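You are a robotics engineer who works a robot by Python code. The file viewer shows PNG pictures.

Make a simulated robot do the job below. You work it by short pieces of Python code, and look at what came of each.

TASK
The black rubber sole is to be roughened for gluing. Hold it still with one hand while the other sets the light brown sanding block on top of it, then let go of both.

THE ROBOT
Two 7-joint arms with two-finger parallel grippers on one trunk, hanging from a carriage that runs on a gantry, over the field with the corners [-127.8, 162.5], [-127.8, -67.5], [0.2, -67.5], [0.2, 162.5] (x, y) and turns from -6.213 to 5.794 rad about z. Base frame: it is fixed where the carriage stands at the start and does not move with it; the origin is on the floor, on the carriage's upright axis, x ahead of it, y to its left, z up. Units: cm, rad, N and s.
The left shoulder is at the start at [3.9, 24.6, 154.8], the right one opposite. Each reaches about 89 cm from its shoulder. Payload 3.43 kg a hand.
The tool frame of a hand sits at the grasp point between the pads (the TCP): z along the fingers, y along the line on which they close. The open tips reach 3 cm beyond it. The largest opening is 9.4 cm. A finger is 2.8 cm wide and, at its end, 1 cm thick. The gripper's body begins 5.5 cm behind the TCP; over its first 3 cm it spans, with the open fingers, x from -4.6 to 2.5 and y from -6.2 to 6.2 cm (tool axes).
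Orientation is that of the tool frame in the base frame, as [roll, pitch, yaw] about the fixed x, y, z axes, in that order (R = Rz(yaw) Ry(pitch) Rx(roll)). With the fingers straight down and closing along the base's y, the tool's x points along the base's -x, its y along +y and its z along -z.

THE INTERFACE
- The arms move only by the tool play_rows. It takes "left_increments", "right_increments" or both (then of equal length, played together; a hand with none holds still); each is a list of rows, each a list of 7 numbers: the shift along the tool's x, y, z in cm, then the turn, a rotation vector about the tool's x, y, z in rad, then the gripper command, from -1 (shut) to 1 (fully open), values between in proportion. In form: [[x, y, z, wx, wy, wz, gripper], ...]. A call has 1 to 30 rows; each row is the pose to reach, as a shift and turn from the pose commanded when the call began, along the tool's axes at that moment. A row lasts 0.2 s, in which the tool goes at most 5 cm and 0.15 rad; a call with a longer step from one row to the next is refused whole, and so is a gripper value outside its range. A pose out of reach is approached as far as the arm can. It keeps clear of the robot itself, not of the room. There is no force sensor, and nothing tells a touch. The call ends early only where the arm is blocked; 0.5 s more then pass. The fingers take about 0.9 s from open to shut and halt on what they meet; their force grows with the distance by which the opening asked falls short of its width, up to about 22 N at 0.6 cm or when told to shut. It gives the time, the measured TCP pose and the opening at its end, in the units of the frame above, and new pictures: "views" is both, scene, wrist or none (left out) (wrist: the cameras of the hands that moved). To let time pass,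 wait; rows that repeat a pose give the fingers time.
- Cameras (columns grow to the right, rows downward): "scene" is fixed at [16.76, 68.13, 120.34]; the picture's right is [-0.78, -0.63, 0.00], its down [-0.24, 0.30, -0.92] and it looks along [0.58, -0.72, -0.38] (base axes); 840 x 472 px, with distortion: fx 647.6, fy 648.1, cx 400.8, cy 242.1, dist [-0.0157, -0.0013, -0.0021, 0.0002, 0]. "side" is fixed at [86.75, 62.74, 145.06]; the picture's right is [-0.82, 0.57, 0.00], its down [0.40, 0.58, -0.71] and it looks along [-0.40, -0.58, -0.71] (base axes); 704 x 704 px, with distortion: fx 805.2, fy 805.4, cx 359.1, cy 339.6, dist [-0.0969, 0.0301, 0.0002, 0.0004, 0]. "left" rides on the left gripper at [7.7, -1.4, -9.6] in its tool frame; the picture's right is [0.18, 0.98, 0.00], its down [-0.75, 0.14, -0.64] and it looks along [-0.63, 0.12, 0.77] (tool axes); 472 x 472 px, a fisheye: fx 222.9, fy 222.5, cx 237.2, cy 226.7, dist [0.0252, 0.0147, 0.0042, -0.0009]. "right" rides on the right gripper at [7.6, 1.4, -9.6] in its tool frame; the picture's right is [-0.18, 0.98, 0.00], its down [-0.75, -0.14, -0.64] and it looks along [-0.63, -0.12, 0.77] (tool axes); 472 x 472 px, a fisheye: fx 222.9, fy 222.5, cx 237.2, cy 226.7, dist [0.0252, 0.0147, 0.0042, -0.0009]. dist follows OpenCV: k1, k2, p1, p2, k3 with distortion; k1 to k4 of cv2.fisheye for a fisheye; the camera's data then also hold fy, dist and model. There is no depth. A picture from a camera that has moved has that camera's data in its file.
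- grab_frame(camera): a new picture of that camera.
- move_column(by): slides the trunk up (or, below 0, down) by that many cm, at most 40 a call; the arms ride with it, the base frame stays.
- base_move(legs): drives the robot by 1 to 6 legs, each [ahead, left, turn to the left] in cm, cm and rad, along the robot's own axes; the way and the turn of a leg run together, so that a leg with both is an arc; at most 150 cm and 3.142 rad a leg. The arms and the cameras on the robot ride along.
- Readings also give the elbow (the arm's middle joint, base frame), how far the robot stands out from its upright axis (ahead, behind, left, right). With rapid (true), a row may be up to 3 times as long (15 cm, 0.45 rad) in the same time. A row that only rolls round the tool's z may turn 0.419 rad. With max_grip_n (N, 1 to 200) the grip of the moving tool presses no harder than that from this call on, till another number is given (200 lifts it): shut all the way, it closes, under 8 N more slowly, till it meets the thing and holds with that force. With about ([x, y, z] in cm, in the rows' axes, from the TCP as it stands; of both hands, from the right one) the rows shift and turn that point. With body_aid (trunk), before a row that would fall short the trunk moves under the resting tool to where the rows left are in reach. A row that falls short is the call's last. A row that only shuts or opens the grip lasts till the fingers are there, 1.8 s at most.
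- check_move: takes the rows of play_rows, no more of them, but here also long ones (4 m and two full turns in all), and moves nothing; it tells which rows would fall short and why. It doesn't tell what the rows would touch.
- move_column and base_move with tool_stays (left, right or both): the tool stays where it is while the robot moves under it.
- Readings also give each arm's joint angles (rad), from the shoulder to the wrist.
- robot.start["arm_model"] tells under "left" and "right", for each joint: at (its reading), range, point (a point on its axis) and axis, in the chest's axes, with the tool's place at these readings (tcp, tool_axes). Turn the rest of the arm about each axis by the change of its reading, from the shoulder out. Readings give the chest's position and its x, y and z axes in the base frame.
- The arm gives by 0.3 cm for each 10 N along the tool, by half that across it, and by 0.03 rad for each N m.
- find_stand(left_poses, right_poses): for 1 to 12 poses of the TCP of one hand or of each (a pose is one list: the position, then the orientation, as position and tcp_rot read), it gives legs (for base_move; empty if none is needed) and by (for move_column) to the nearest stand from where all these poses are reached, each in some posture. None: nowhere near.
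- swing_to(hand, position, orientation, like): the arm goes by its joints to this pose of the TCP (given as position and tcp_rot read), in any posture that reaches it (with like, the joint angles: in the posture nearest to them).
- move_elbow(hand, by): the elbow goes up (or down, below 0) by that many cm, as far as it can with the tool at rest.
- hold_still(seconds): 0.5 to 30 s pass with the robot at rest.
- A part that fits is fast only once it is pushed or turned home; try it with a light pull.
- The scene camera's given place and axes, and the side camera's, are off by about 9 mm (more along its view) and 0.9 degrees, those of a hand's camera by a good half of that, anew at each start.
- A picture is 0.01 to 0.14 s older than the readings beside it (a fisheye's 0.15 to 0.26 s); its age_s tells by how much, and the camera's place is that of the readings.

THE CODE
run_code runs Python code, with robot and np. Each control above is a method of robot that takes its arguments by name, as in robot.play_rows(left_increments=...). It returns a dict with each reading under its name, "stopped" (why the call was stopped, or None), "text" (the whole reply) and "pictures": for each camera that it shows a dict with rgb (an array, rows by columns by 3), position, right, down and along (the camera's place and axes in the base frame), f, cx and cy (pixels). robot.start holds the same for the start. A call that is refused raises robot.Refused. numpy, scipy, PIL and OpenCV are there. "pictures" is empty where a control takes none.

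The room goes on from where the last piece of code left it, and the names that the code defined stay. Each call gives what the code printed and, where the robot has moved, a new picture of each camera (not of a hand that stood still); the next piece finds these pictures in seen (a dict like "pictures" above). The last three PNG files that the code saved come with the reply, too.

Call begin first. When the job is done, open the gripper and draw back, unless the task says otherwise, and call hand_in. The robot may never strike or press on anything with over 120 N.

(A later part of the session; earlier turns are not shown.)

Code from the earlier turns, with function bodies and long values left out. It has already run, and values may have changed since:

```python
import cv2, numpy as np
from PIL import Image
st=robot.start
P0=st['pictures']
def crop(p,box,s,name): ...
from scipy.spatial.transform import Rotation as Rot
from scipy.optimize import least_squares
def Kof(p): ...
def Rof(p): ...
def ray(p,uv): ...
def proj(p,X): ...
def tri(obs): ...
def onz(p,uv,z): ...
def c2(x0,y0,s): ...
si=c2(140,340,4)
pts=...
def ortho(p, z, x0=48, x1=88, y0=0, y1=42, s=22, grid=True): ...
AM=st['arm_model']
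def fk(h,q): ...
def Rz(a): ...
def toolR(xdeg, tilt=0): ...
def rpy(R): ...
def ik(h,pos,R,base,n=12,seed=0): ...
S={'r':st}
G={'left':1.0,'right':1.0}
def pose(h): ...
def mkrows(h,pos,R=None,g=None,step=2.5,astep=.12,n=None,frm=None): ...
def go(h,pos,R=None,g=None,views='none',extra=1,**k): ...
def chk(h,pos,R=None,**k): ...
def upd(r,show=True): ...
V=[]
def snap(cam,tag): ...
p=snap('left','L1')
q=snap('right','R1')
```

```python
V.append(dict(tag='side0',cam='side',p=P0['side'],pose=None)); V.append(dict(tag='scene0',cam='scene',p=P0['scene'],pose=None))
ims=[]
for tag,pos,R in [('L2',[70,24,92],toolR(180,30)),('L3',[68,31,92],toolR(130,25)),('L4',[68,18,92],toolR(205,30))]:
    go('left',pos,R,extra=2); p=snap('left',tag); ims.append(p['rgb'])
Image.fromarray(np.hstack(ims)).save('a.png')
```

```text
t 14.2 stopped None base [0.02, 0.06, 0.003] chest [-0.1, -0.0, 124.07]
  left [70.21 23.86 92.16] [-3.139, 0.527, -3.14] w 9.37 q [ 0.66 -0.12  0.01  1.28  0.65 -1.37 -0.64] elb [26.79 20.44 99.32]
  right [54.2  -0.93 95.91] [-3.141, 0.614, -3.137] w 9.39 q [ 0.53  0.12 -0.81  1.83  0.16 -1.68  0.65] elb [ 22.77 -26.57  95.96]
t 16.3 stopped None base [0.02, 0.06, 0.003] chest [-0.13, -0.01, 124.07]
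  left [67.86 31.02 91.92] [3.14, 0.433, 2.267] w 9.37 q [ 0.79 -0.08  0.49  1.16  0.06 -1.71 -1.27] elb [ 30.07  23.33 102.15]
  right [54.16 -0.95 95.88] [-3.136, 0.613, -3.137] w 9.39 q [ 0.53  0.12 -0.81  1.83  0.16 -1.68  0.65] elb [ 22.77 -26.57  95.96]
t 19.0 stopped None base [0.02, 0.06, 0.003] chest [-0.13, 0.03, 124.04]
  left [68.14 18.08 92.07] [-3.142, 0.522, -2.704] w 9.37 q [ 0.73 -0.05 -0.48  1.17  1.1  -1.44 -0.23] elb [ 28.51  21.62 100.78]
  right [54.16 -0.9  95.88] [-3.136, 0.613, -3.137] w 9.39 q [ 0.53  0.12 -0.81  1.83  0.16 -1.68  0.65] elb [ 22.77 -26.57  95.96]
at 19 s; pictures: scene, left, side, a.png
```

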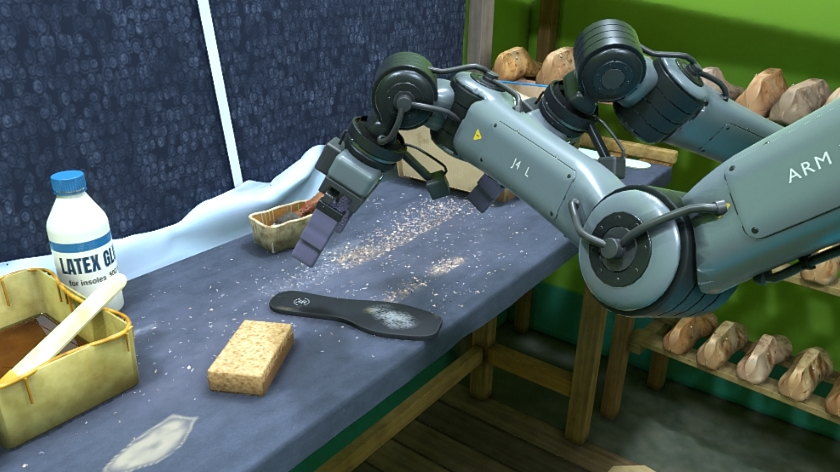

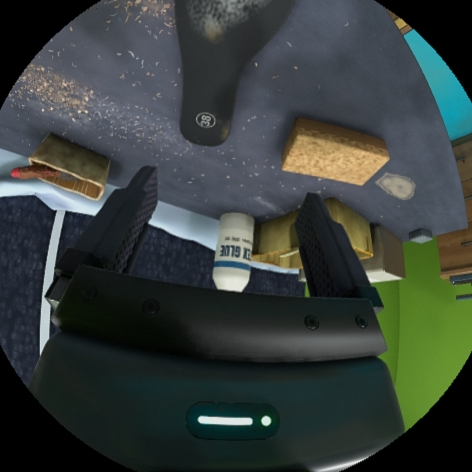

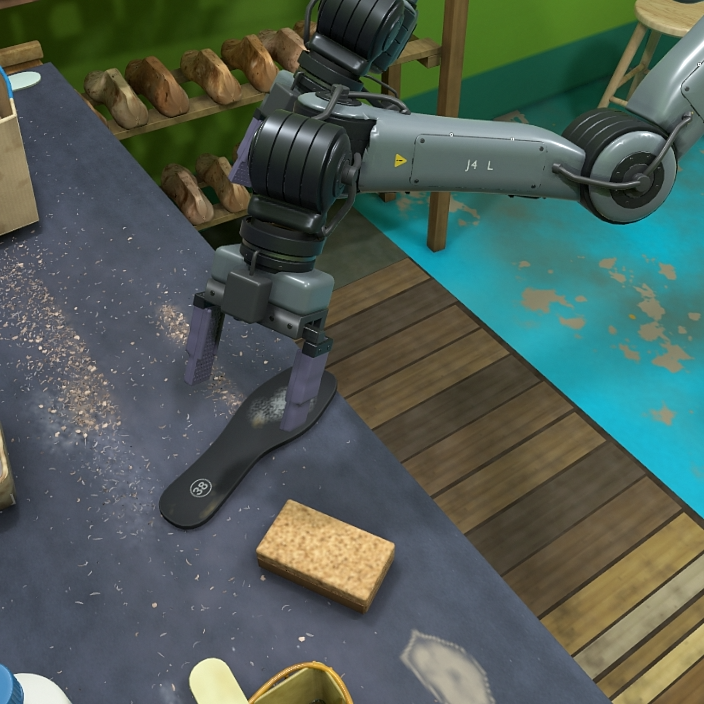

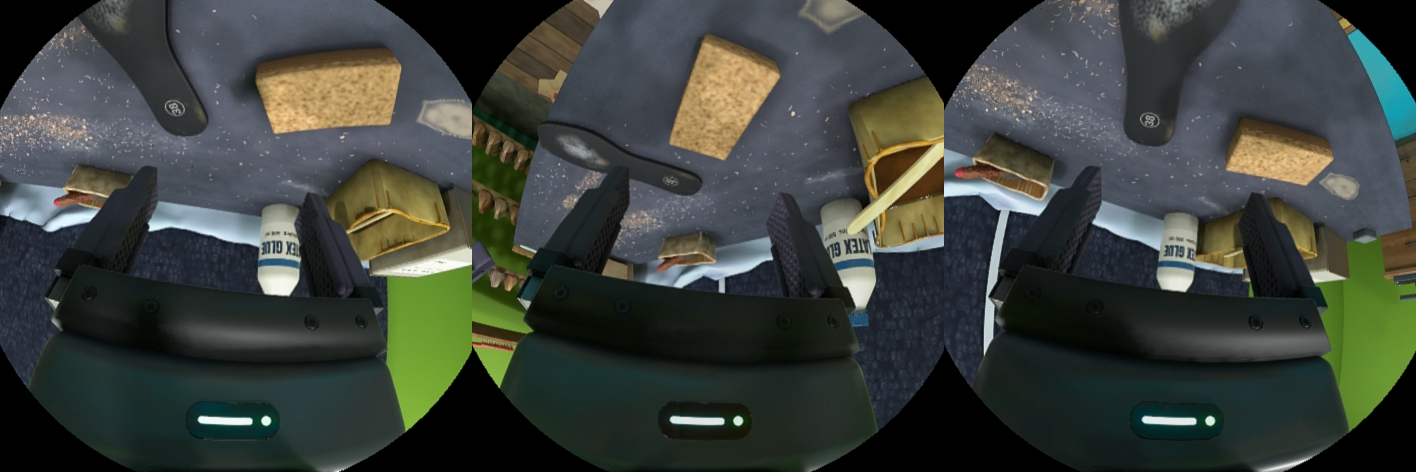

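```python
VD={v['tag']:v for v in V}
def mask_hand(p):
    m=np.full(p['rgb'].shape[:2],255,np.uint8)
    if p['model']=='fisheye':
        m[:]=0; cv2.circle(m,(237,227),255,255,-1)
        cv2.fillPoly(m,[np.array([[0,472],[40,270],[140,155],[185,175],[172,255],[290,255],[290,160],[335,150],[415,240],[472,472]])],0)
    return m
BX=dict(x0=52,x1=92,y0=-6,y1=46,s=14)
def om(p,z):
    im=ortho(p,z,grid=False,**BX); q=dict(p); q['rgb']=mask_hand(p); m=ortho(q,z,grid=False,**BX)>200
    return im,m
ims=[]
for t in ['side0','L1','L2','L3','L4','R1']:
    im,m=om(VD[t]['p'],78.8); im=im.copy(); im[~m]//=3; ims.append(im)
Image.fromarray(np.vstack([np.hstack(ims[:2]),np.hstack(ims[2:4]),np.hstack(ims[4:])])).save('a.png')
```

```text
at 19 s; pictures: a.png
```

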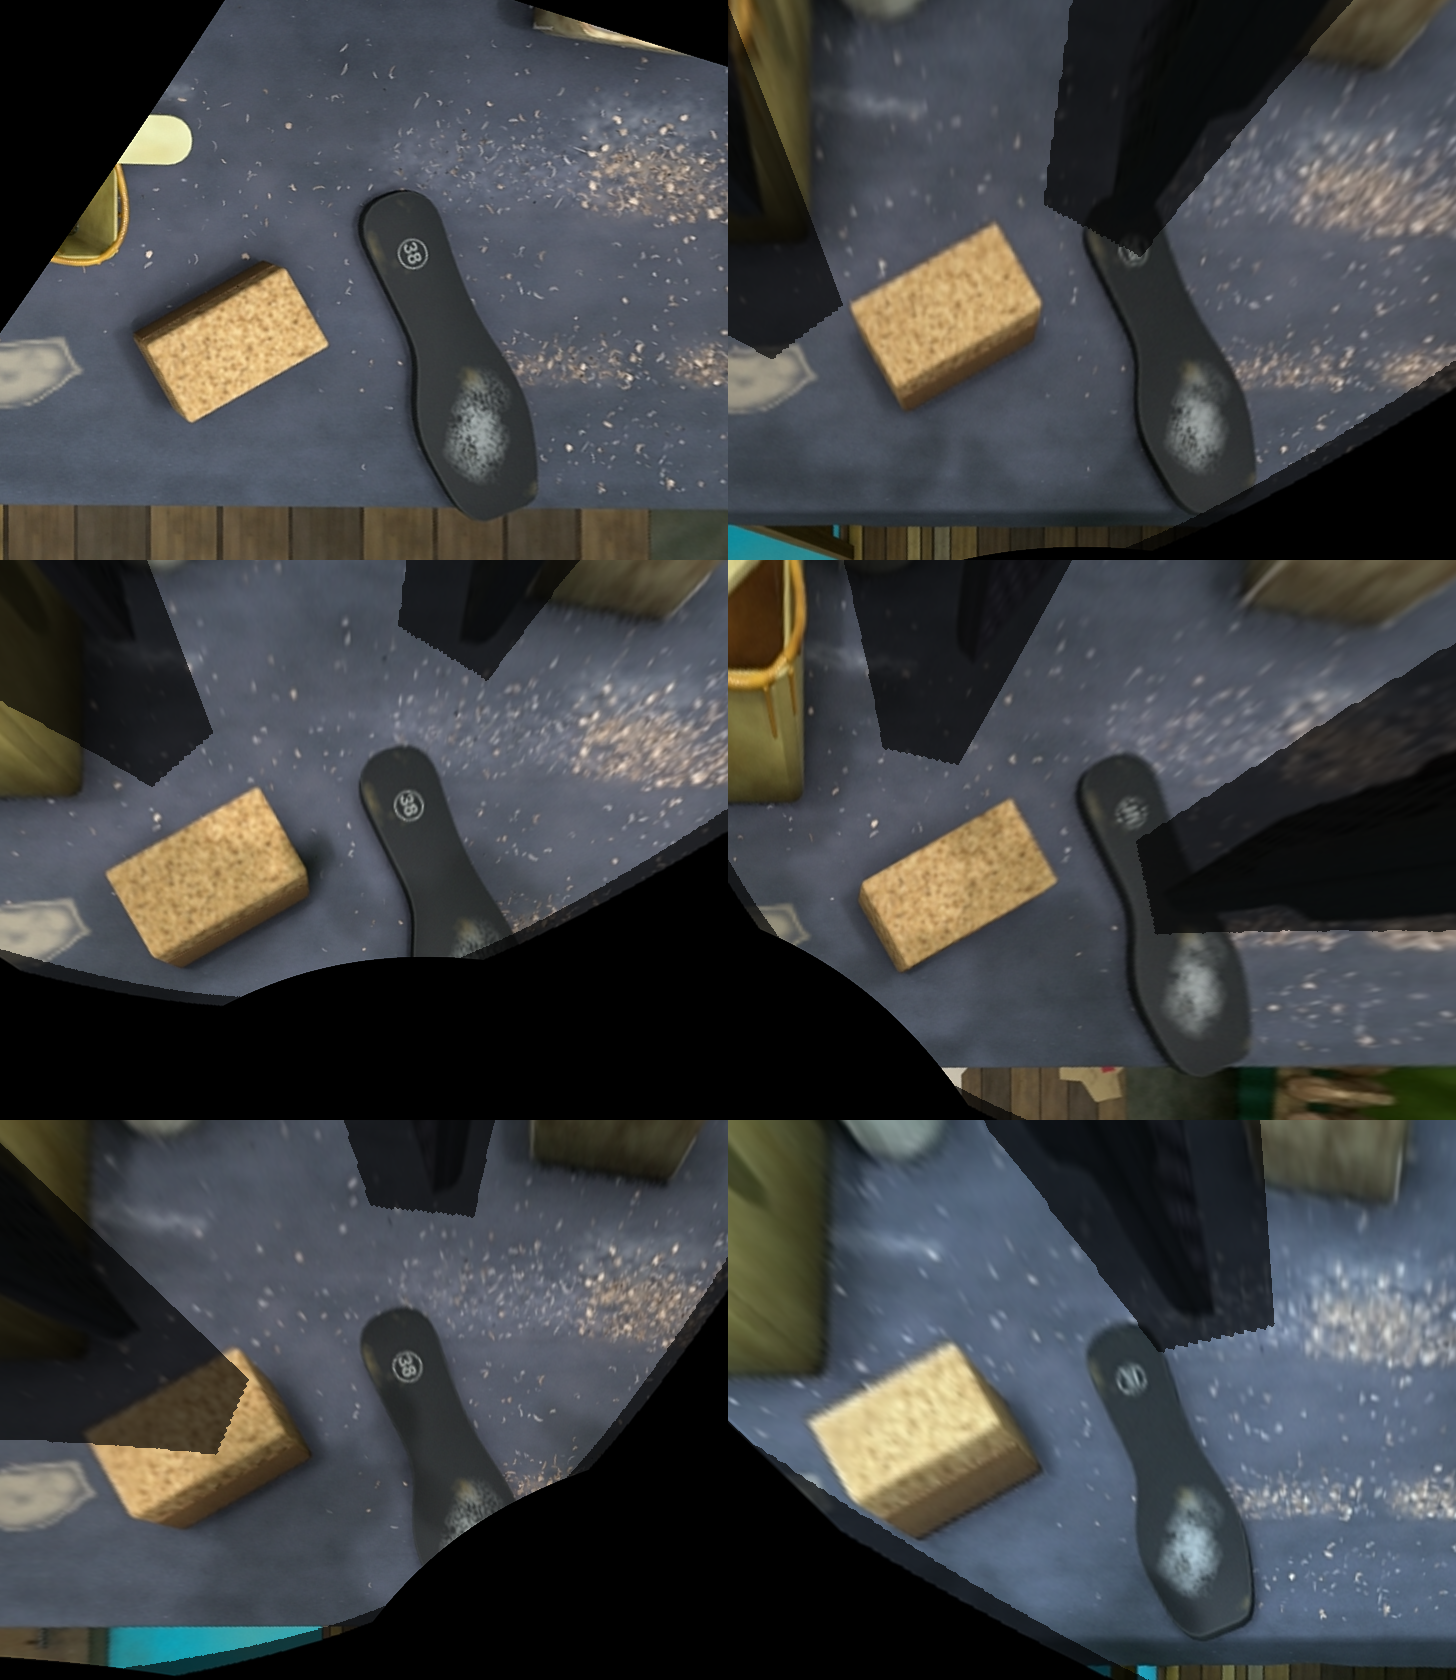

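```python
def patch(p,X,half,s=14):
    n=int(half*s); g=np.arange(-n,n+1)/s
    A,B=np.meshgrid(X[0]+g,X[1]+g,indexing='ij')
    uv=proj(p,np.stack([A,B,np.full_like(A,X[2])],-1)).reshape(len(g),len(g),2).astype(np.float32)
    im=cv2.remap(cv2.cvtColor(p['rgb'],cv2.COLOR_RGB2GRAY),uv[...,0],uv[...,1],cv2.INTER_CUBIC).astype(np.float32)
    m=cv2.remap(mask_hand(p),uv[...,0],uv[...,1],cv2.INTER_NEAREST)
    return cv2.GaussianBlur(im,(0,0),1.5)-cv2.GaussianBlur(im,(0,0),7),m
ref=VD['side0']['p']
ZT,ZS,ZB=78.8,79.4,81.6
solepoly=np.array([[79,21],[76,23],[66,18.5],[60,18],[54,14],[55,8],[64,8.5],[70,13],[78,15.5]],np.float32)
blkpoly=np.array([[75,27],[68,39],[60,34],[67,22]],np.float32)
feat=[]
for x in np.arange(57.5,90,2.5):
    for y in np.arange(-4,42,2.5):
        if cv2.pointPolygonTest(solepoly,(x,y),True)>-1.6 or cv2.pointPolygonTest(blkpoly,(x,y),True)>-1.8 or (y>30 and x>75) or (x>86 and y<12): continue
        feat.append(('T',np.array([x,y,ZT]),1.6))
feat+=[('S',onz(ref,si(244,591),ZS),1.3),('S',onz(ref,si(590,250),ZS),1.6),('S',onz(ref,si(500,285),ZS),1.3),('S',onz(ref,si(660,220),ZS),1.3)]
cs=[onz(ref,pts[k][1],ZB) for k in 'ABCD']
for a in (.3,.7):
    for b in (.2,.4,.6,.8): feat.append(('B',cs[0]+a*(cs[1]-cs[0])+b*(cs[3]-cs[0]),1.3))
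TM=[patch(ref,X,h)[0] for _,X,h in feat]
def match(p,srch=1.2,thr=.7):
    out={}
    for i,(k,X,h) in enumerate(feat):
        if TM[i].std()<1.2: continue
        im,m=patch(p,X,h+srch)
        n=int(srch*14)//2
        if m[n:-n,n:-n].min()==0: continue
        c=cv2.matchTemplate(im,TM[i],cv2.TM_CCOEFF_NORMED); _,mx,_,(u,v)=cv2.minMaxLoc(c)
        if mx<thr or u in(0,c.shape[1]-1) or v in (0,c.shape[0]-1): continue
        du=.5*(c[v,u-1]-c[v,u+1])/(c[v,u-1]-2*c[v,u]+c[v,u+1]); dv=.5*(c[v-1,u]-c[v+1,u])/(c[v-1,u]-2*c[v,u]+c[v+1,u])
        o=(c.shape[0]-1)/2
        out[i]=proj(p,X+np.array([(v+dv-o)/14,(u+du-o)/14,0]))[0]
    return out
def adj(p,d):
    q=dict(p); R=Rof(p); R2=R@Rot.from_rotvec(d[3:]).as_matrix()
    q['position']=np.array(p['position'])+R@d[:3]; q['right'],q['down'],q['along']=R2.T; return q
CAMS=['side','scene','left','right']; CAL={c:np.zeros(6) for c in CAMS}
OBS={}
def bundle():
    tags=list(OBS); hv=[t for t in tags if VD[t]['cam'] in G]
    uvref=np.array([proj(ref,X)[0] for _,X,_ in feat]); nref=np.array([Rof(ref).T@ray(ref,u)[1] for u in uvref]); kind=np.array(['TSB'.index(k) for k,_,_ in feat])
    def f(x,verbose=False):
        cal={c:x[6*i:6*i+6] for i,c in enumerate(CAMS)}; z=x[24:27]; pv={t:x[27+6*i:33+6*i] for i,t in enumerate(hv)}
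        r0=adj(ref,cal['side']); d=nref@Rof(r0).T; X=r0['position']+d*((z[kind]-r0['position'][2])/d[:,2])[:,None]
        res=[]
        for t in tags:
            p=adj(VD[t]['p'],cal[VD[t]['cam']]+pv.get(t,0)); ids=list(OBS[t])
            e=(proj(p,X[ids])-np.array([OBS[t][i] for i in ids]))/.5
            n=np.linalg.norm(e,axis=1,keepdims=True); res.append((e/np.sqrt(1+(n/3)**2)).ravel())
            if verbose: print(t,len(ids),[int((kind[ids]==k).sum()) for k in range(3)],'median px',np.median(n)*.5, pv.get(t))
        for c in CAMS: res.append(cal[c]/(np.array([.6,.6,.9,.01,.01,.01])*(1 if c not in G else .55)))
        for t in hv: res.append(pv[t]/np.array([.05,.05,.05,.003,.003,.003]))
        return np.concatenate(res)
    x0=np.r_[np.concatenate([CAL[c] for c in CAMS]),ZT,ZS,ZB,np.zeros(6*len(hv))]
    s=least_squares(f,x0,x_scale='jac',max_nfev=40); f(s.x,True)
    sd=np.sqrt(np.diag(np.linalg.inv(s.jac.T@s.jac)))
    for i,c in enumerate(CAMS): CAL[c]=s.x[6*i:6*i+6]; print(c,CAL[c][:3],np.degrees(CAL[c][3:]))
    print('z',s.x[24:27],sd[24:27]); return s.x[24:27]
for t in ['L1','L2','L3','L4','R1']: OBS[t]=match(VD[t]['p'])
OBS['scene0']=match(VD['scene0']['p'],srch=2.2)
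Z=bundle()
def cal(cam,p): return adj(p,CAL[cam])
cside=cal('side',ref)
for k in 'ABCD': print(k,onz(cside,pts[k][1],Z[2]))
print('38',onz(cside,pts['38'][1],Z[1]))
```

```text
L1 29 [20, 3, 6] median px 0.23934408359185783 [-0.02  0.03 -0.04 -0.   -0.   -0.  ]
L2 55 [46, 1, 8] median px 0.25171384110932354 [ 0.05 -0.07 -0.06  0.    0.   -0.  ]
L3 18 [9, 2, 7] median px 0.3020914288954226 [ 0.    0.04  0.03 -0.    0.    0.  ]
L4 44 [43, 1, 0] median px 0.3091968128927493 [-0.02 -0.    0.07 -0.   -0.   -0.  ]
R1 24 [21, 3, 0] median px 0.2979941107632138 [-0.  0.  0. -0. -0. -0.]
scene0 92 [84, 4, 4] median px 0.15322335339987803 None
side [-0.19 -0.27  0.62] [-0.8  -0.02 -0.06]
scene [ 0.04 -0.5  -1.83] [-1.1   0.31  0.09]
left [ 0.49 -0.18  0.31] [-0.29 -0.36 -0.26]
right [-0.13  0.16  0.14] [-0.26 -0.01 -0.02]
z [78.   78.82 80.89] [0.25 0.25 0.25]
A [68.5  24.51 80.89]
B [73.77 27.49 80.89]
C [68.35 36.88 80.89]
D [63.24 33.88 80.89]
38 [74.38 17.3  78.82]
at 19 s; pictures: none, as the robot has not moved
```

```python
go('left',[56,28,96],toolR(180,35))
for base in [(0,28,124,.15),(0,28,120,.25),(0,30,124,.3),(0,25,124,.4)]:
    for z in (82,92):
        o=ik('right',np.array([68.1,31.4,z]),toolR(119.6,28),base,1)
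        for e,q,pt in o[:1]: print(base,z,round(e,2),q,'elbow',pt[3],'wrist',pt[5])
for base in [(0,10,120,-.35),(0,10,124,-.4),(0,8,120,-.4)]:
    print(base)
    for nm,h,p,R in [('heel flip','left',[75.3,18.3,81.2],toolR(22)),('heel flip up','left',[75.3,18.3,87],toolR(22)),('place','right',[62,13.3,83],toolR(193,28))]:
        o=ik(h,np.array(p),R,base,1)
        for e,q,pt in o[:1]: print(nm,round(e,2),q,'elbow',pt[3],'wrist',pt[5])
```

```text
t 21.0 stopped None base [0.02, 0.06, 0.003] chest [-0.11, 0.02, 124.05]
  left [55.98 28.01 95.93] [-3.139, 0.617, -3.14] w 9.37 q [ 0.31  0.13 -0.18  1.95  0.98 -1.66 -0.77] elb [17.15 28.57 93.2 ]
  right [54.2  -0.92 95.9 ] [-3.136, 0.613, -3.137] w 9.39 q [ 0.53  0.12 -0.81  1.83  0.16 -1.68  0.65] elb [ 22.77 -26.57  95.96]
(0, 28, 124, 0.15) 82 0.35 [ 1.1  -0.32 -0.69  0.18 -0.   -1.35  1.78] elbow [ 34.62  21.04 111.84] wrist [63.37 38.93 98.9 ]
(0, 28, 124, 0.15) 92 0.0 [ 1.02 -0.18 -0.71  0.71  0.14 -1.73  1.6 ] elbow [ 35.35  16.65 108.64] wrist [ 63.7   39.15 108.78]
(0, 28, 120, 0.25) 82 0.0 [ 0.9  -0.06 -0.7   0.78  0.16 -1.69  1.63] elbow [ 35.98  16.01 100.96] wrist [63.7  39.15 98.78]
(0, 28, 120, 0.25) 92 0.0 [ 0.97 -0.01 -0.69  0.98  0.18 -1.92  1.55] elbow [ 37.68  14.78 102.78] wrist [ 63.7   39.15 108.78]
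(0, 30, 124, 0.3) 82 0.0 [ 0.81  0.03 -0.67  0.85  0.18 -1.65  1.63] elbow [ 35.91  16.3  102.39] wrist [63.7  39.15 98.78]
(0, 30, 124, 0.3) 92 0.0 [ 0.86  0.09 -0.67  1.08  0.2  -1.89  1.55] elbow [ 37.58  14.68 103.82] wrist [ 63.7   39.15 108.78]
(0, 25, 124, 0.4) 82 0.0 [ 0.82  0.04 -0.65  0.83  0.19 -1.67  1.68] elbow [ 37.47  14.57 102.6 ] wrist [63.7  39.15 98.78]
(0, 25, 124, 0.4) 92 0.0 [ 0.87  0.11 -0.65  1.06  0.21 -1.92  1.61] elbow [ 39.26  12.99 104.01] wrist [ 63.7   39.15 108.78]
(0, 10, 120, -0.35)
heel flip 0.0 [ 0.92  0.15  0.13  0.68 -0.43 -1.61 -2.17] elbow [ 40.73  27.02 102.08] wrist [ 75.3   18.31 100.2 ]
heel flip up 0.0 [ 0.92  0.11  0.18  0.84 -0.37 -1.78 -2.25] elbow [ 40.55  26.13 102.04] wrist [ 75.3   18.31 106.  ]
place 0.16 [ 0.98 -0.4  -0.97  0.68 -0.71 -0.96  1.17] elbow [ 25.16  -8.78 104.7 ] wrist [53.17 11.18 99.76]
(0, 10, 124, -0.4)
heel flip 0.0 [ 0.86  0.2   0.14  0.65 -0.46 -1.52 -2.14] elbow [ 41.12  27.13 104.85] wrist [ 75.3   18.31 100.2 ]
heel flip up 0.0 [ 0.85  0.16  0.22  0.85 -0.41 -1.72 -2.21] elbow [ 40.48  26.19 104.18] wrist [ 75.3   18.31 106.  ]
place 1.93 [ 0.92 -0.4  -1.06  0.68 -0.6  -0.88  1.1 ] elbow [ 23.08  -9.39 106.85] wrist [51.53 10.02 99.73]
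(0, 8, 120, -0.4)
heel flip 0.0 [ 0.82  0.19  0.23  0.83 -0.44 -1.68 -2.21] elbow [40.33 25.33 99.73] wrist [ 75.3   18.31 100.2 ]
heel flip up 0.0 [ 0.84  0.16  0.26  0.97 -0.34 -1.83 -2.31] elbow [ 40.41  24.33 100.05] wrist [ 75.3   18.31 106.  ]
place 2.63 [ 0.98 -0.4  -1.08  0.76 -0.73 -0.9   1.27] elbow [ 23.96 -11.73 104.34] wrist [51.01  9.39 99.45]
at 21 s; pictures: scene, left, side
```

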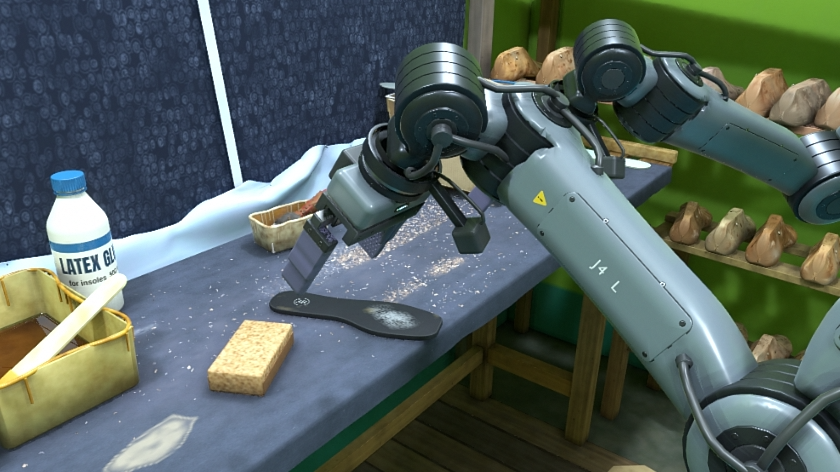

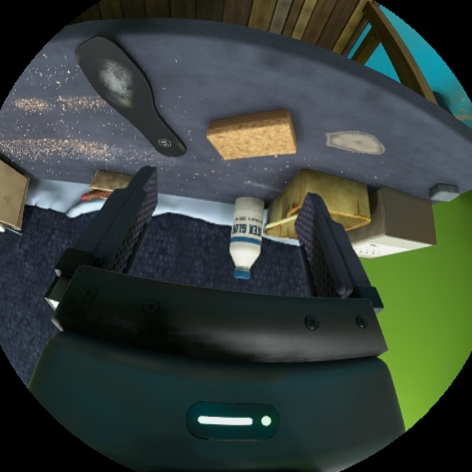

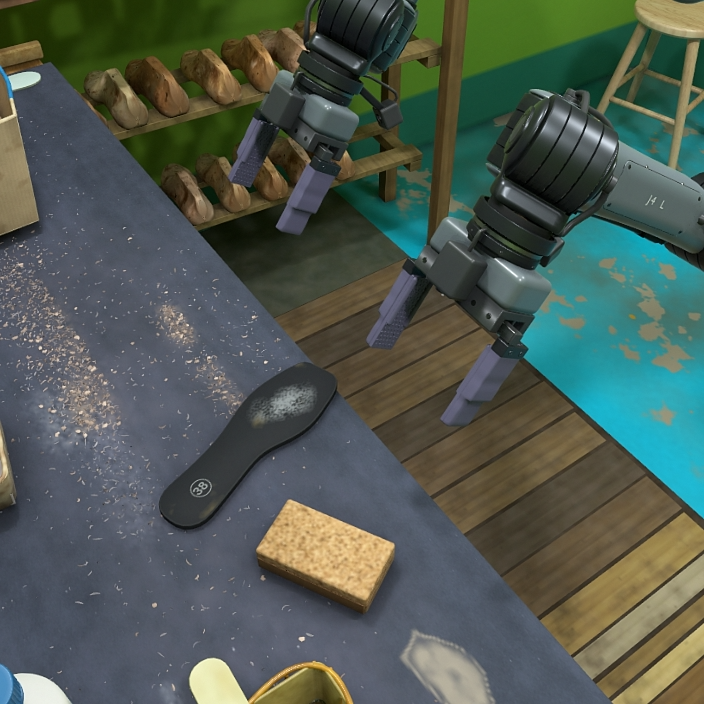

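```python
import time
def ik1(h,pos,R,base,q0):
    bx,by,bz,th=base; C=np.array([bx,by,bz]); Rb=Rz(th); rg=np.array(AM[h]['range'])
    def f(q):
        p,r,_=fk(h,q); m=np.minimum(q-rg[:,0],rg[:,1]-q)
        return np.r_[(Rb@p+C-pos),30*Rot.from_matrix((Rb@r).T@R).as_rotvec(),0.3*np.maximum(0,.5-m),.005*(q-q0)]
    s=least_squares(f,q0,bounds=(rg[:,0],rg[:,1]),max_nfev=25); q=s.x
    return np.linalg.norm(s.fun[:6]),q,fk(h,q)[2]@Rb.T+C,np.minimum(q-rg[:,0],rg[:,1]-q).min()
def seg(pt,tcp): 
    L=[pt[1],pt[3],pt[4],pt[5],np.array(tcp)+(pt[5]-tcp)*.3]; return np.vstack([np.linspace(a,b,12) for a,b in zip(L[:-1],L[1:])])
t0=time.time()
pl=np.array([75.3,17.9,81.2]); pr=np.array([62,13.2,83])
for bz in (114,119):
  for th in (-.25,-.32,-.4):
    for by in (12,17,22):
        a=ik1('left',pl,toolR(22),(0,by,bz,th),np.array([.92,.15,.13,.68,-.43,-1.61,-2.17]))
        b=ik1('right',pr,toolR(193,30),(0,by,bz,th),np.array([.8,-.2,-.7,.9,-.4,-1.2,.7]))
        d=np.linalg.norm(seg(a[2],pl)[:,None]-seg(b[2],pr)[None],axis=2).min()
        print(bz,th,by,'L',round(a[0],2),round(a[3],2),a[1],'R',round(b[0],2),round(b[3],2),b[1],'d',round(d,1))
print(time.time()-t0)
```

```text
114 -0.25 12 L 0.0 0.4 [ 1.13  0.04  0.03  0.47 -0.43 -1.6  -2.12] R 0.01 0.19 [ 0.98 -0.22 -0.84  0.99 -1.01 -1.1   1.43] d 14.5
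114 -0.25 17 L 0.03 0.2 [ 1.25 -0.07 -0.02  0.23 -0.01 -1.49 -2.43] R 0.0 0.23 [ 0.84 -0.17 -0.63  1.13 -0.97 -1.25  1.19] d 14.2
114 -0.25 22 L 1.47 0.14 [ 1.28 -0.14 -0.04  0.18 -0.   -1.44 -2.37] R 0.0 0.29 [ 0.8  -0.11 -0.53  1.2  -1.05 -1.26  1.16] d 15.3
114 -0.32 12 L 0.0 0.39 [ 1.12  0.14  0.1   0.48 -0.84 -1.61 -1.76] R 0.0 0.12 [ 1.09 -0.28 -1.    0.87 -1.01 -0.94  1.52] d 16.1
114 -0.32 17 L 0.0 0.4 [ 1.12  0.05  0.04  0.48 -0.53 -1.6  -1.97] R 0.0 0.18 [ 0.9  -0.22 -0.71  1.04 -0.94 -1.17  1.19] d 16.2
114 -0.32 22 L 0.04 0.19 [ 1.25 -0.07 -0.02  0.23 -0.01 -1.48 -2.36] R 0.01 0.23 [ 0.83 -0.17 -0.58  1.12 -0.97 -1.22  1.08] d 15.2
114 -0.4 12 L 0.01 0.24 [ 1.    0.16  0.29  0.69 -0.93 -1.77 -1.73] R 0.0 0.01 [ 1.16 -0.39 -1.09  0.73 -0.97 -0.83  1.5 ] d 14.9
114 -0.4 17 L 0.0 0.38 [ 1.11  0.15  0.12  0.49 -0.93 -1.63 -1.62] R 0.0 0.13 [ 1.11 -0.27 -1.01  0.87 -1.02 -0.88  1.46] d 16.9
114 -0.4 22 L 0.0 0.4 [ 1.12  0.07  0.05  0.48 -0.59 -1.61 -1.85] R 0.0 0.17 [ 0.9  -0.24 -0.67  1.01 -0.93 -1.15  1.07] d 16.9
119 -0.25 12 L 0.01 0.3 [ 1.13 -0.   -0.    0.34 -0.03 -1.46 -2.48] R 0.0 0.2 [ 0.91 -0.2  -0.9   0.97 -0.8  -1.06  1.27] d 13.2
119 -0.25 17 L 0.99 0.15 [ 1.21 -0.07 -0.03  0.18 -0.   -1.37 -2.43] R 0.01 0.26 [ 0.77 -0.14 -0.7   1.11 -0.72 -1.18  1.  ] d 14.7
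119 -0.25 22 L 2.44 0.14 [ 1.21 -0.13 -0.05  0.18  0.   -1.35 -2.37] R 0.01 0.32 [ 0.72 -0.08 -0.59  1.18 -0.78 -1.2   0.94] d 15.6
119 -0.32 12 L 0.0 0.46 [ 1.03  0.11  0.05  0.52 -0.51 -1.54 -2.05] R 0.0 0.13 [ 1.04 -0.28 -1.08  0.82 -0.86 -0.88  1.41] d 15.1
119 -0.32 17 L 0.0 0.38 [ 1.08  0.01 -0.    0.42 -0.06 -1.5  -2.38] R 0.0 0.2 [ 0.85 -0.2  -0.8   1.   -0.76 -1.09  1.06] d 14.3
119 -0.32 22 L 1.0 0.15 [ 1.21 -0.07 -0.02  0.18 -0.   -1.37 -2.37] R 0.0 0.25 [ 0.76 -0.15 -0.64  1.1  -0.73 -1.16  0.88] d 15.7
119 -0.4 12 L 0.0 0.39 [ 0.94  0.19  0.17  0.65 -0.74 -1.62 -1.87] R 0.0 0.01 [ 1.01 -0.39 -1.03  0.71 -0.75 -0.9   1.22] d 15.4
119 -0.4 17 L 0.0 0.47 [ 1.02  0.14  0.06  0.52 -0.65 -1.54 -1.86] R 0.0 0.14 [ 1.07 -0.26 -1.11  0.81 -0.88 -0.8   1.39] d 16.9
119 -0.4 22 L 0.0 0.42 [ 1.06  0.03  0.01  0.45 -0.15 -1.52 -2.24] R 0.0 0.19 [ 0.86 -0.21 -0.76  0.96 -0.77 -1.05  0.97] d 15.8
5.689813613891602
at 21 s; pictures: none, as the robot has not moved
```

```python
upd(robot.base_move(legs=[[0,0,0.15]]))
def base_to(y,th,x=-0.3,**k):
    bx,by,bt=S['r']['robot x, y, heading']; d=Rz(bt).T@np.array([x-bx,y-by,0])
    return upd(robot.base_move(legs=[[float(d[0]),float(d[1]),0.],[0.,0.,float(th-bt)]],**k))
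base_to(31,0.3)
```

```text
t 22.3 stopped None base [-0.27, 0.02, 0.154] chest [-0.13, 0.03, 124.05]
  left [51.08 36.21 95.88] [-3.141, 0.617, -2.986] w 9.37 q [ 0.31  0.14 -0.18  1.95  0.98 -1.66 -0.76] elb [12.53 31.11 93.25]
  right [53.72  7.23 95.87] [-3.139, 0.613, -2.985] w 9.39 q [ 0.53  0.12 -0.81  1.83  0.16 -1.68  0.65] elb [ 26.48 -22.64  96.01]
t 25.3 stopped None base [-0.23, 30.52, 0.295] chest [-0.2, 30.7, 124.14]
  left [45.22 73.91 95.86] [-3.138, 0.617, -2.841] w 9.37 q [ 0.31  0.13 -0.18  1.95  0.98 -1.66 -0.76] elb [ 7.98 62.86 93.12]
  right [52.03 45.76 96.04] [-3.139, 0.611, -2.838] w 9.39 q [ 0.53  0.12 -0.81  1.83  0.16 -1.68  0.65] elb [29.56 12.   96.15]
at 25 s; pictures: scene, right, left, side
```

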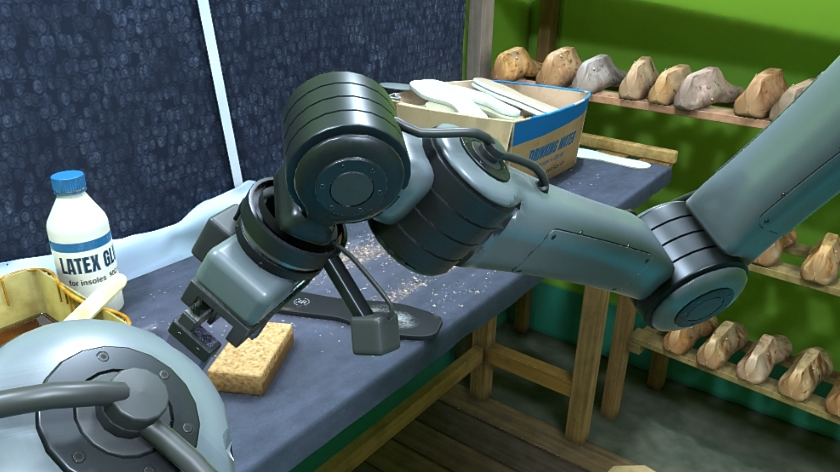

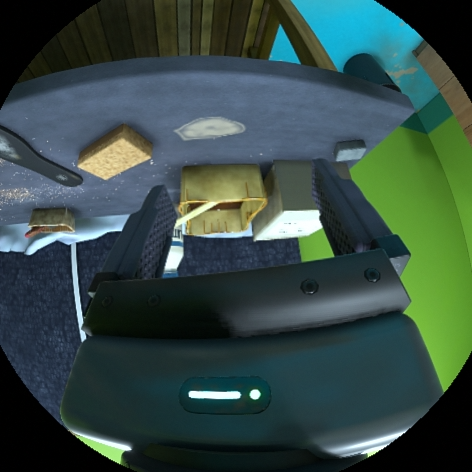

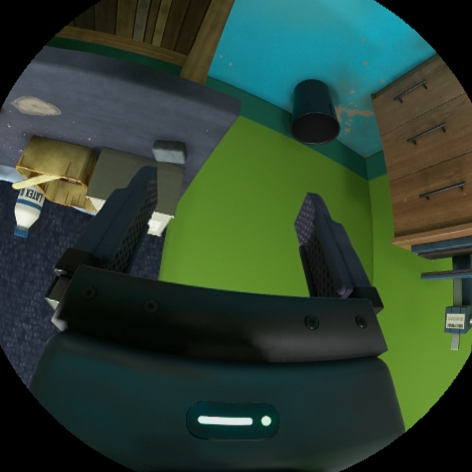

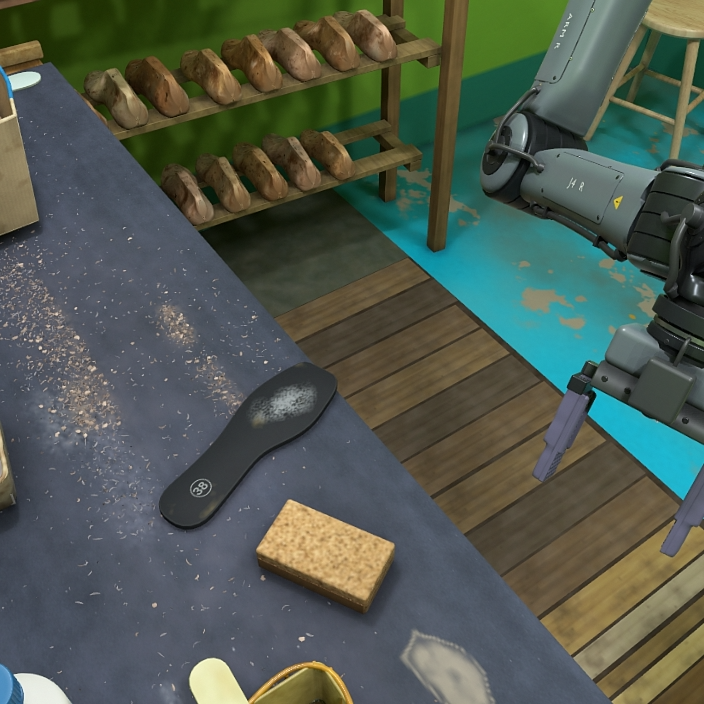

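```python
ims=[]
for tag,pos,R in [('R2',[64,28,92],toolR(175,25)),('R3',[67,29,89],toolR(145,28)),('R4',[68.1,31.3,87.5],toolR(119.6,28))]:
    r=go('right',pos,R,extra=2); p=snap('right',tag); ims.append(p['rgb'])
    if np.linalg.norm(pose('right')[0]-pos)>1: break
Image.fromarray(np.hstack(ims)).save('a.png')
```

```text
t 27.9 stopped None base [-0.23, 30.52, 0.297] chest [-0.18, 30.67, 124.14]
  left [45.23 73.89 95.86] [-3.138, 0.617, -2.841] w 9.37 q [ 0.31  0.14 -0.18  1.95  0.98 -1.66 -0.76] elb [ 7.98 62.86 93.12]
  right [64.01 27.82 92.01] [-3.141, 0.436, 3.055] w 9.39 q [ 0.46  0.17 -0.35  1.67  0.21 -1.71  0.49] elb [29.02  9.15 95.25]
t 29.5 stopped None base [-0.23, 30.52, 0.297] chest [-0.18, 30.69, 124.14]
  left [45.24 73.91 95.87] [-3.138, 0.617, -2.841] w 9.37 q [ 0.31  0.14 -0.18  1.95  0.98 -1.66 -0.76] elb [ 7.98 62.86 93.12]
  right [67.05 28.93 88.97] [3.138, 0.495, 2.529] w 9.39 q [ 0.67  0.22 -0.68  1.35  0.42 -1.73  0.99] elb [34.12  9.82 99.16]
t 31.1 stopped None base [-0.23, 30.52, 0.297] chest [-0.18, 30.69, 124.14]
  left [45.23 73.92 95.86] [-3.138, 0.617, -2.841] w 9.37 q [ 0.31  0.14 -0.18  1.95  0.98 -1.66 -0.76] elb [ 7.98 62.86 93.12]
  right [68.05 31.51 87.38] [-3.139, 0.485, 2.087] w 9.39 q [ 0.85  0.06 -0.76  0.95  0.55 -1.79  1.29] elb [ 36.53  16.17 103.31]
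at 31 s; pictures: scene, right, side, a.png
```

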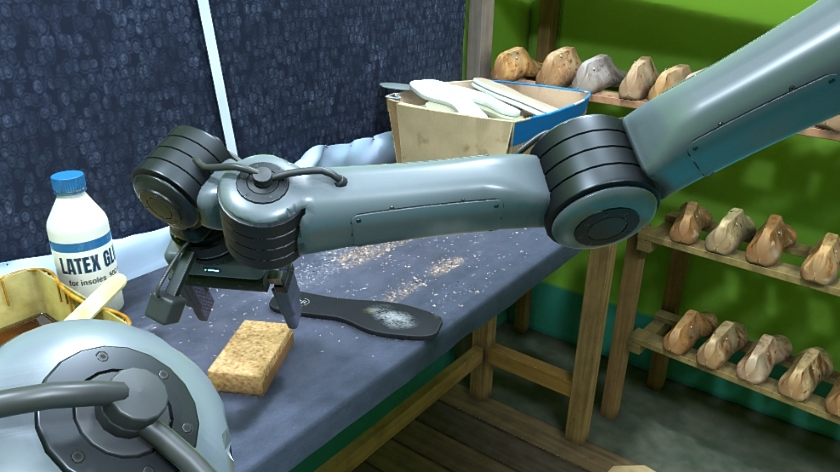

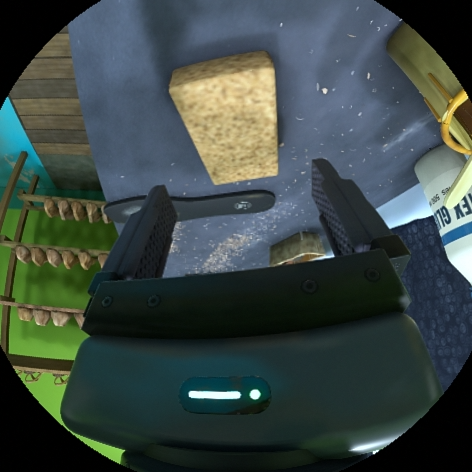

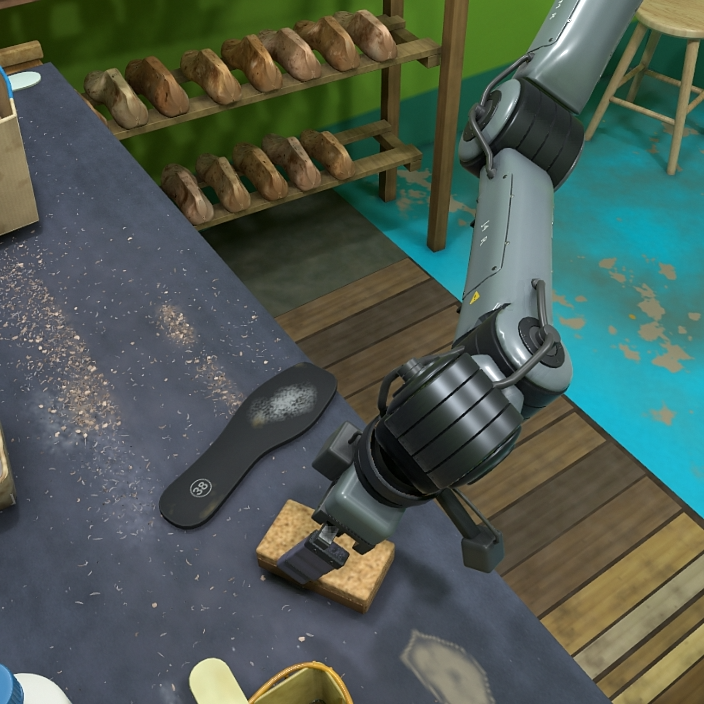

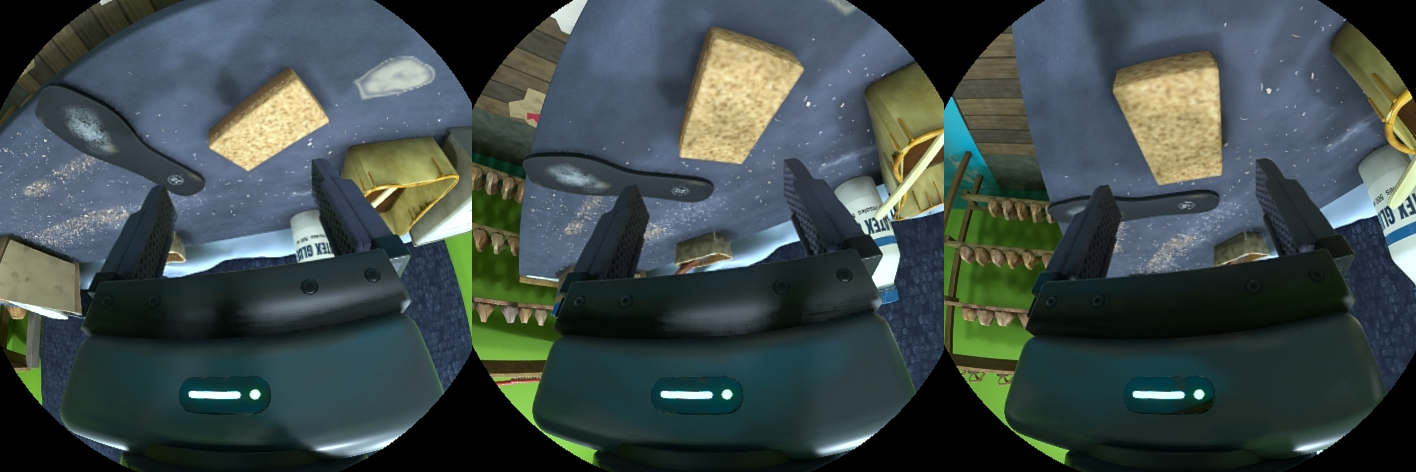

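```python
VD={v['tag']:v for v in V}
ZT,ZS,ZB=Z
def refresh():
    global feat,TM
    cs_=cal('side',ref)
    # keep the reference pixels; recompute the 3-D guesses and templates
    global FX
    FX=[onz(cs_,proj(ref,X)[0],Z['TSB'.index(k)]) for k,X,h in feat]
    TM=[patch(cs_,X,h)[0] for X,(k,_,h) in zip(FX,feat)]
def match(p,srch=1.0,thr=.68,kinds='TSB'):
    out={}
    for i,(k,_,h) in enumerate(feat):
        X=FX[i]
        if TM[i].std()<1.2 or k not in kinds: continue
        im,m=patch(p,X,h+srch); n=int(srch*14)//2
        if m[n:-n,n:-n].min()==0: continue
        c=cv2.matchTemplate(im,TM[i],cv2.TM_CCOEFF_NORMED); _,mx,_,(u,v)=cv2.minMaxLoc(c)
        if mx<thr or u in(0,c.shape[1]-1) or v in (0,c.shape[0]-1): continue
        du=.5*(c[v,u-1]-c[v,u+1])/(c[v,u-1]-2*c[v,u]+c[v,u+1]); dv=.5*(c[v-1,u]-c[v+1,u])/(c[v-1,u]-2*c[v,u]+c[v+1,u])
        o=(c.shape[0]-1)/2
        out[i]=proj(p,X+np.array([(v+dv-o)/14,(u+du-o)/14,0]))[0]
    return out
refresh()
for t in ['L1','L2','L3','L4','R1','R2','R3','R4','scene0']: OBS[t]=match(cal(VD[t]['cam'],VD[t]['p']))
Z=bundle(); refresh(); cside=cal('side',ref)
BC=np.array([onz(cside,pts[k][1],Z[2]) for k in 'ABCD']); print(BC,BC.mean(0))
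def overlay(p,polys,name,s=2):
    im=cv2.resize(p['rgb'],None,fx=s,fy=s,interpolation=cv2.INTER_CUBIC)
    for P,col in polys:
        P=np.array(P); Q=np.vstack([np.linspace(a,b,10) for a,b in zip(P,np.roll(P,-1,0))])
        cv2.polylines(im,[np.round((proj(p,Q)+.5)*s-.5).astype(np.int32)],False,col,1)
    Image.fromarray(im).save(name)
def fingers(h,w=None):
    p,R=pose(h); w=S['r'][h+'_width'] if w is None else w
    return [(p+np.array([[-1.4,s*w/2,3],[1.4,s*w/2,3],[1.4,s*(w/2+1),3],[-1.4,s*(w/2+1),3]])@R.T,(0,255,0)) for s in (-1,1)]
overlay(cal('right',VD['R4']['p']),[(BC,(255,0,0))]+fingers('right'),'a.png')
```

```text
L1 57 [47, 3, 7] median px 0.15396473211577824 [-0.03  0.05 -0.04 -0.   -0.   -0.  ]
L2 62 [53, 1, 8] median px 0.16156874879727967 [ 0.04 -0.08 -0.03  0.    0.   -0.  ]
L3 29 [19, 2, 8] median px 0.1806795911137507 [ 0.09  0.05 -0.02 -0.    0.    0.  ]
L4 48 [47, 1, 0] median px 0.1571099953280395 [-0.09 -0.02  0.09 -0.   -0.   -0.  ]
R1 68 [60, 4, 4] median px 0.19277834805386695 [ 0.02 -0.03 -0.    0.   -0.   -0.  ]
scene0 95 [86, 4, 5] median px 0.1531927712313944 None
R2 51 [40, 3, 8] median px 0.21773567384045733 [ 0.11 -0.02 -0.11 -0.    0.   -0.  ]
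R3 24 [14, 2, 8] median px 0.24585002897772312 [-0.11 -0.02  0.08 -0.    0.    0.  ]
R4 14 [8, 0, 6] median px 0.2557212629700144 [-0.02  0.06  0.03 -0.    0.    0.  ]
side [-0.25 -0.08  0.54] [-0.8  -0.11 -0.15]
scene [ 0.   -0.41 -1.73] [-1.11  0.21  0.03]
left [ 0.5  -0.26  0.53] [-0.3  -0.26 -0.31]
right [-0.27  0.01  0.32] [-0.61  0.23  0.11]
z [77.81 78.63 80.71] [0.21 0.21 0.21]
[[68.72 24.53 80.71]
 [73.98 27.52 80.71]
 [68.53 36.91 80.71]
 [63.43 33.9  80.71]] [68.67 30.72 80.71]
at 31 s; pictures: a.png
```

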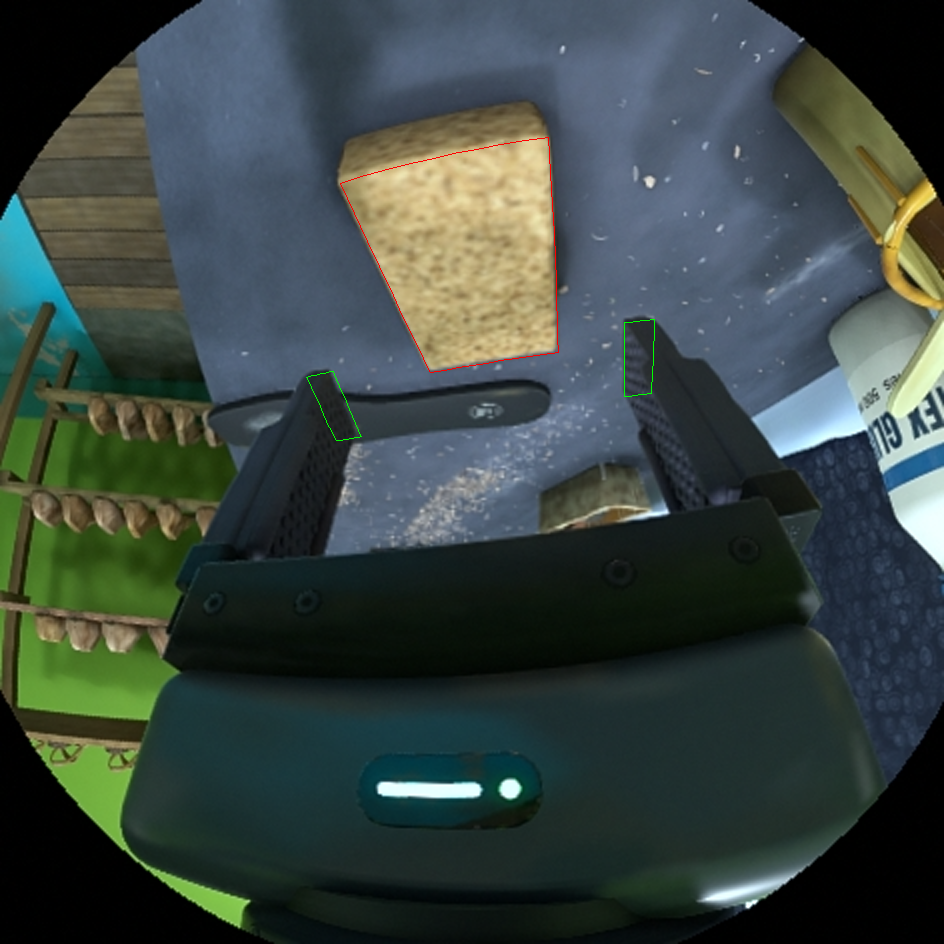

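```python
bc=BC.mean(0); u=np.array([np.cos(np.radians(119.8)),np.sin(np.radians(119.8)),0])
Rg=toolR(119.8,28); pg=np.array([bc[0],bc[1],81.8])+0.8*u
chk('right',pg,Rg)
go('right',pg+[0,0,3],Rg,step=1.5)
go('right',pg,Rg,step=0.7,extra=2)
p=snap('right','R5')
overlay(cal('right',p),[(BC,(255,0,0))]+fingers('right'),'a.png')
```

```text
every row is in reach
t 31.9 stopped None base [-0.23, 30.52, 0.297] chest [-0.18, 30.69, 124.14]
  left [45.23 73.91 95.86] [-3.138, 0.617, -2.841] w 9.37 q [ 0.31  0.14 -0.18  1.95  0.98 -1.66 -0.76] elb [ 7.98 62.86 93.12]
  right [68.27 31.56 84.79] [-3.139, 0.485, 2.087] w 9.39 q [ 0.84  0.03 -0.73  0.86  0.54 -1.7   1.3 ] elb [ 36.14  17.28 103.25]
t 33.4 stopped None base [-0.24, 30.52, 0.295] chest [-0.01, 30.56, 124.12]
  left [45.44 73.71 95.91] [-3.139, 0.618, -2.842] w 9.37 q [ 0.31  0.13 -0.18  1.94  0.98 -1.66 -0.77] elb [ 7.91 62.93 93.06]
  right [68.66 31.68 83.91] [3.061, 0.493, 2.054] w 9.17 q [ 0.8   0.03 -0.74  0.89  0.57 -1.63  1.32] elb [ 35.5   17.03 102.37]
at 33 s; pictures: scene, right, side, a.png
```

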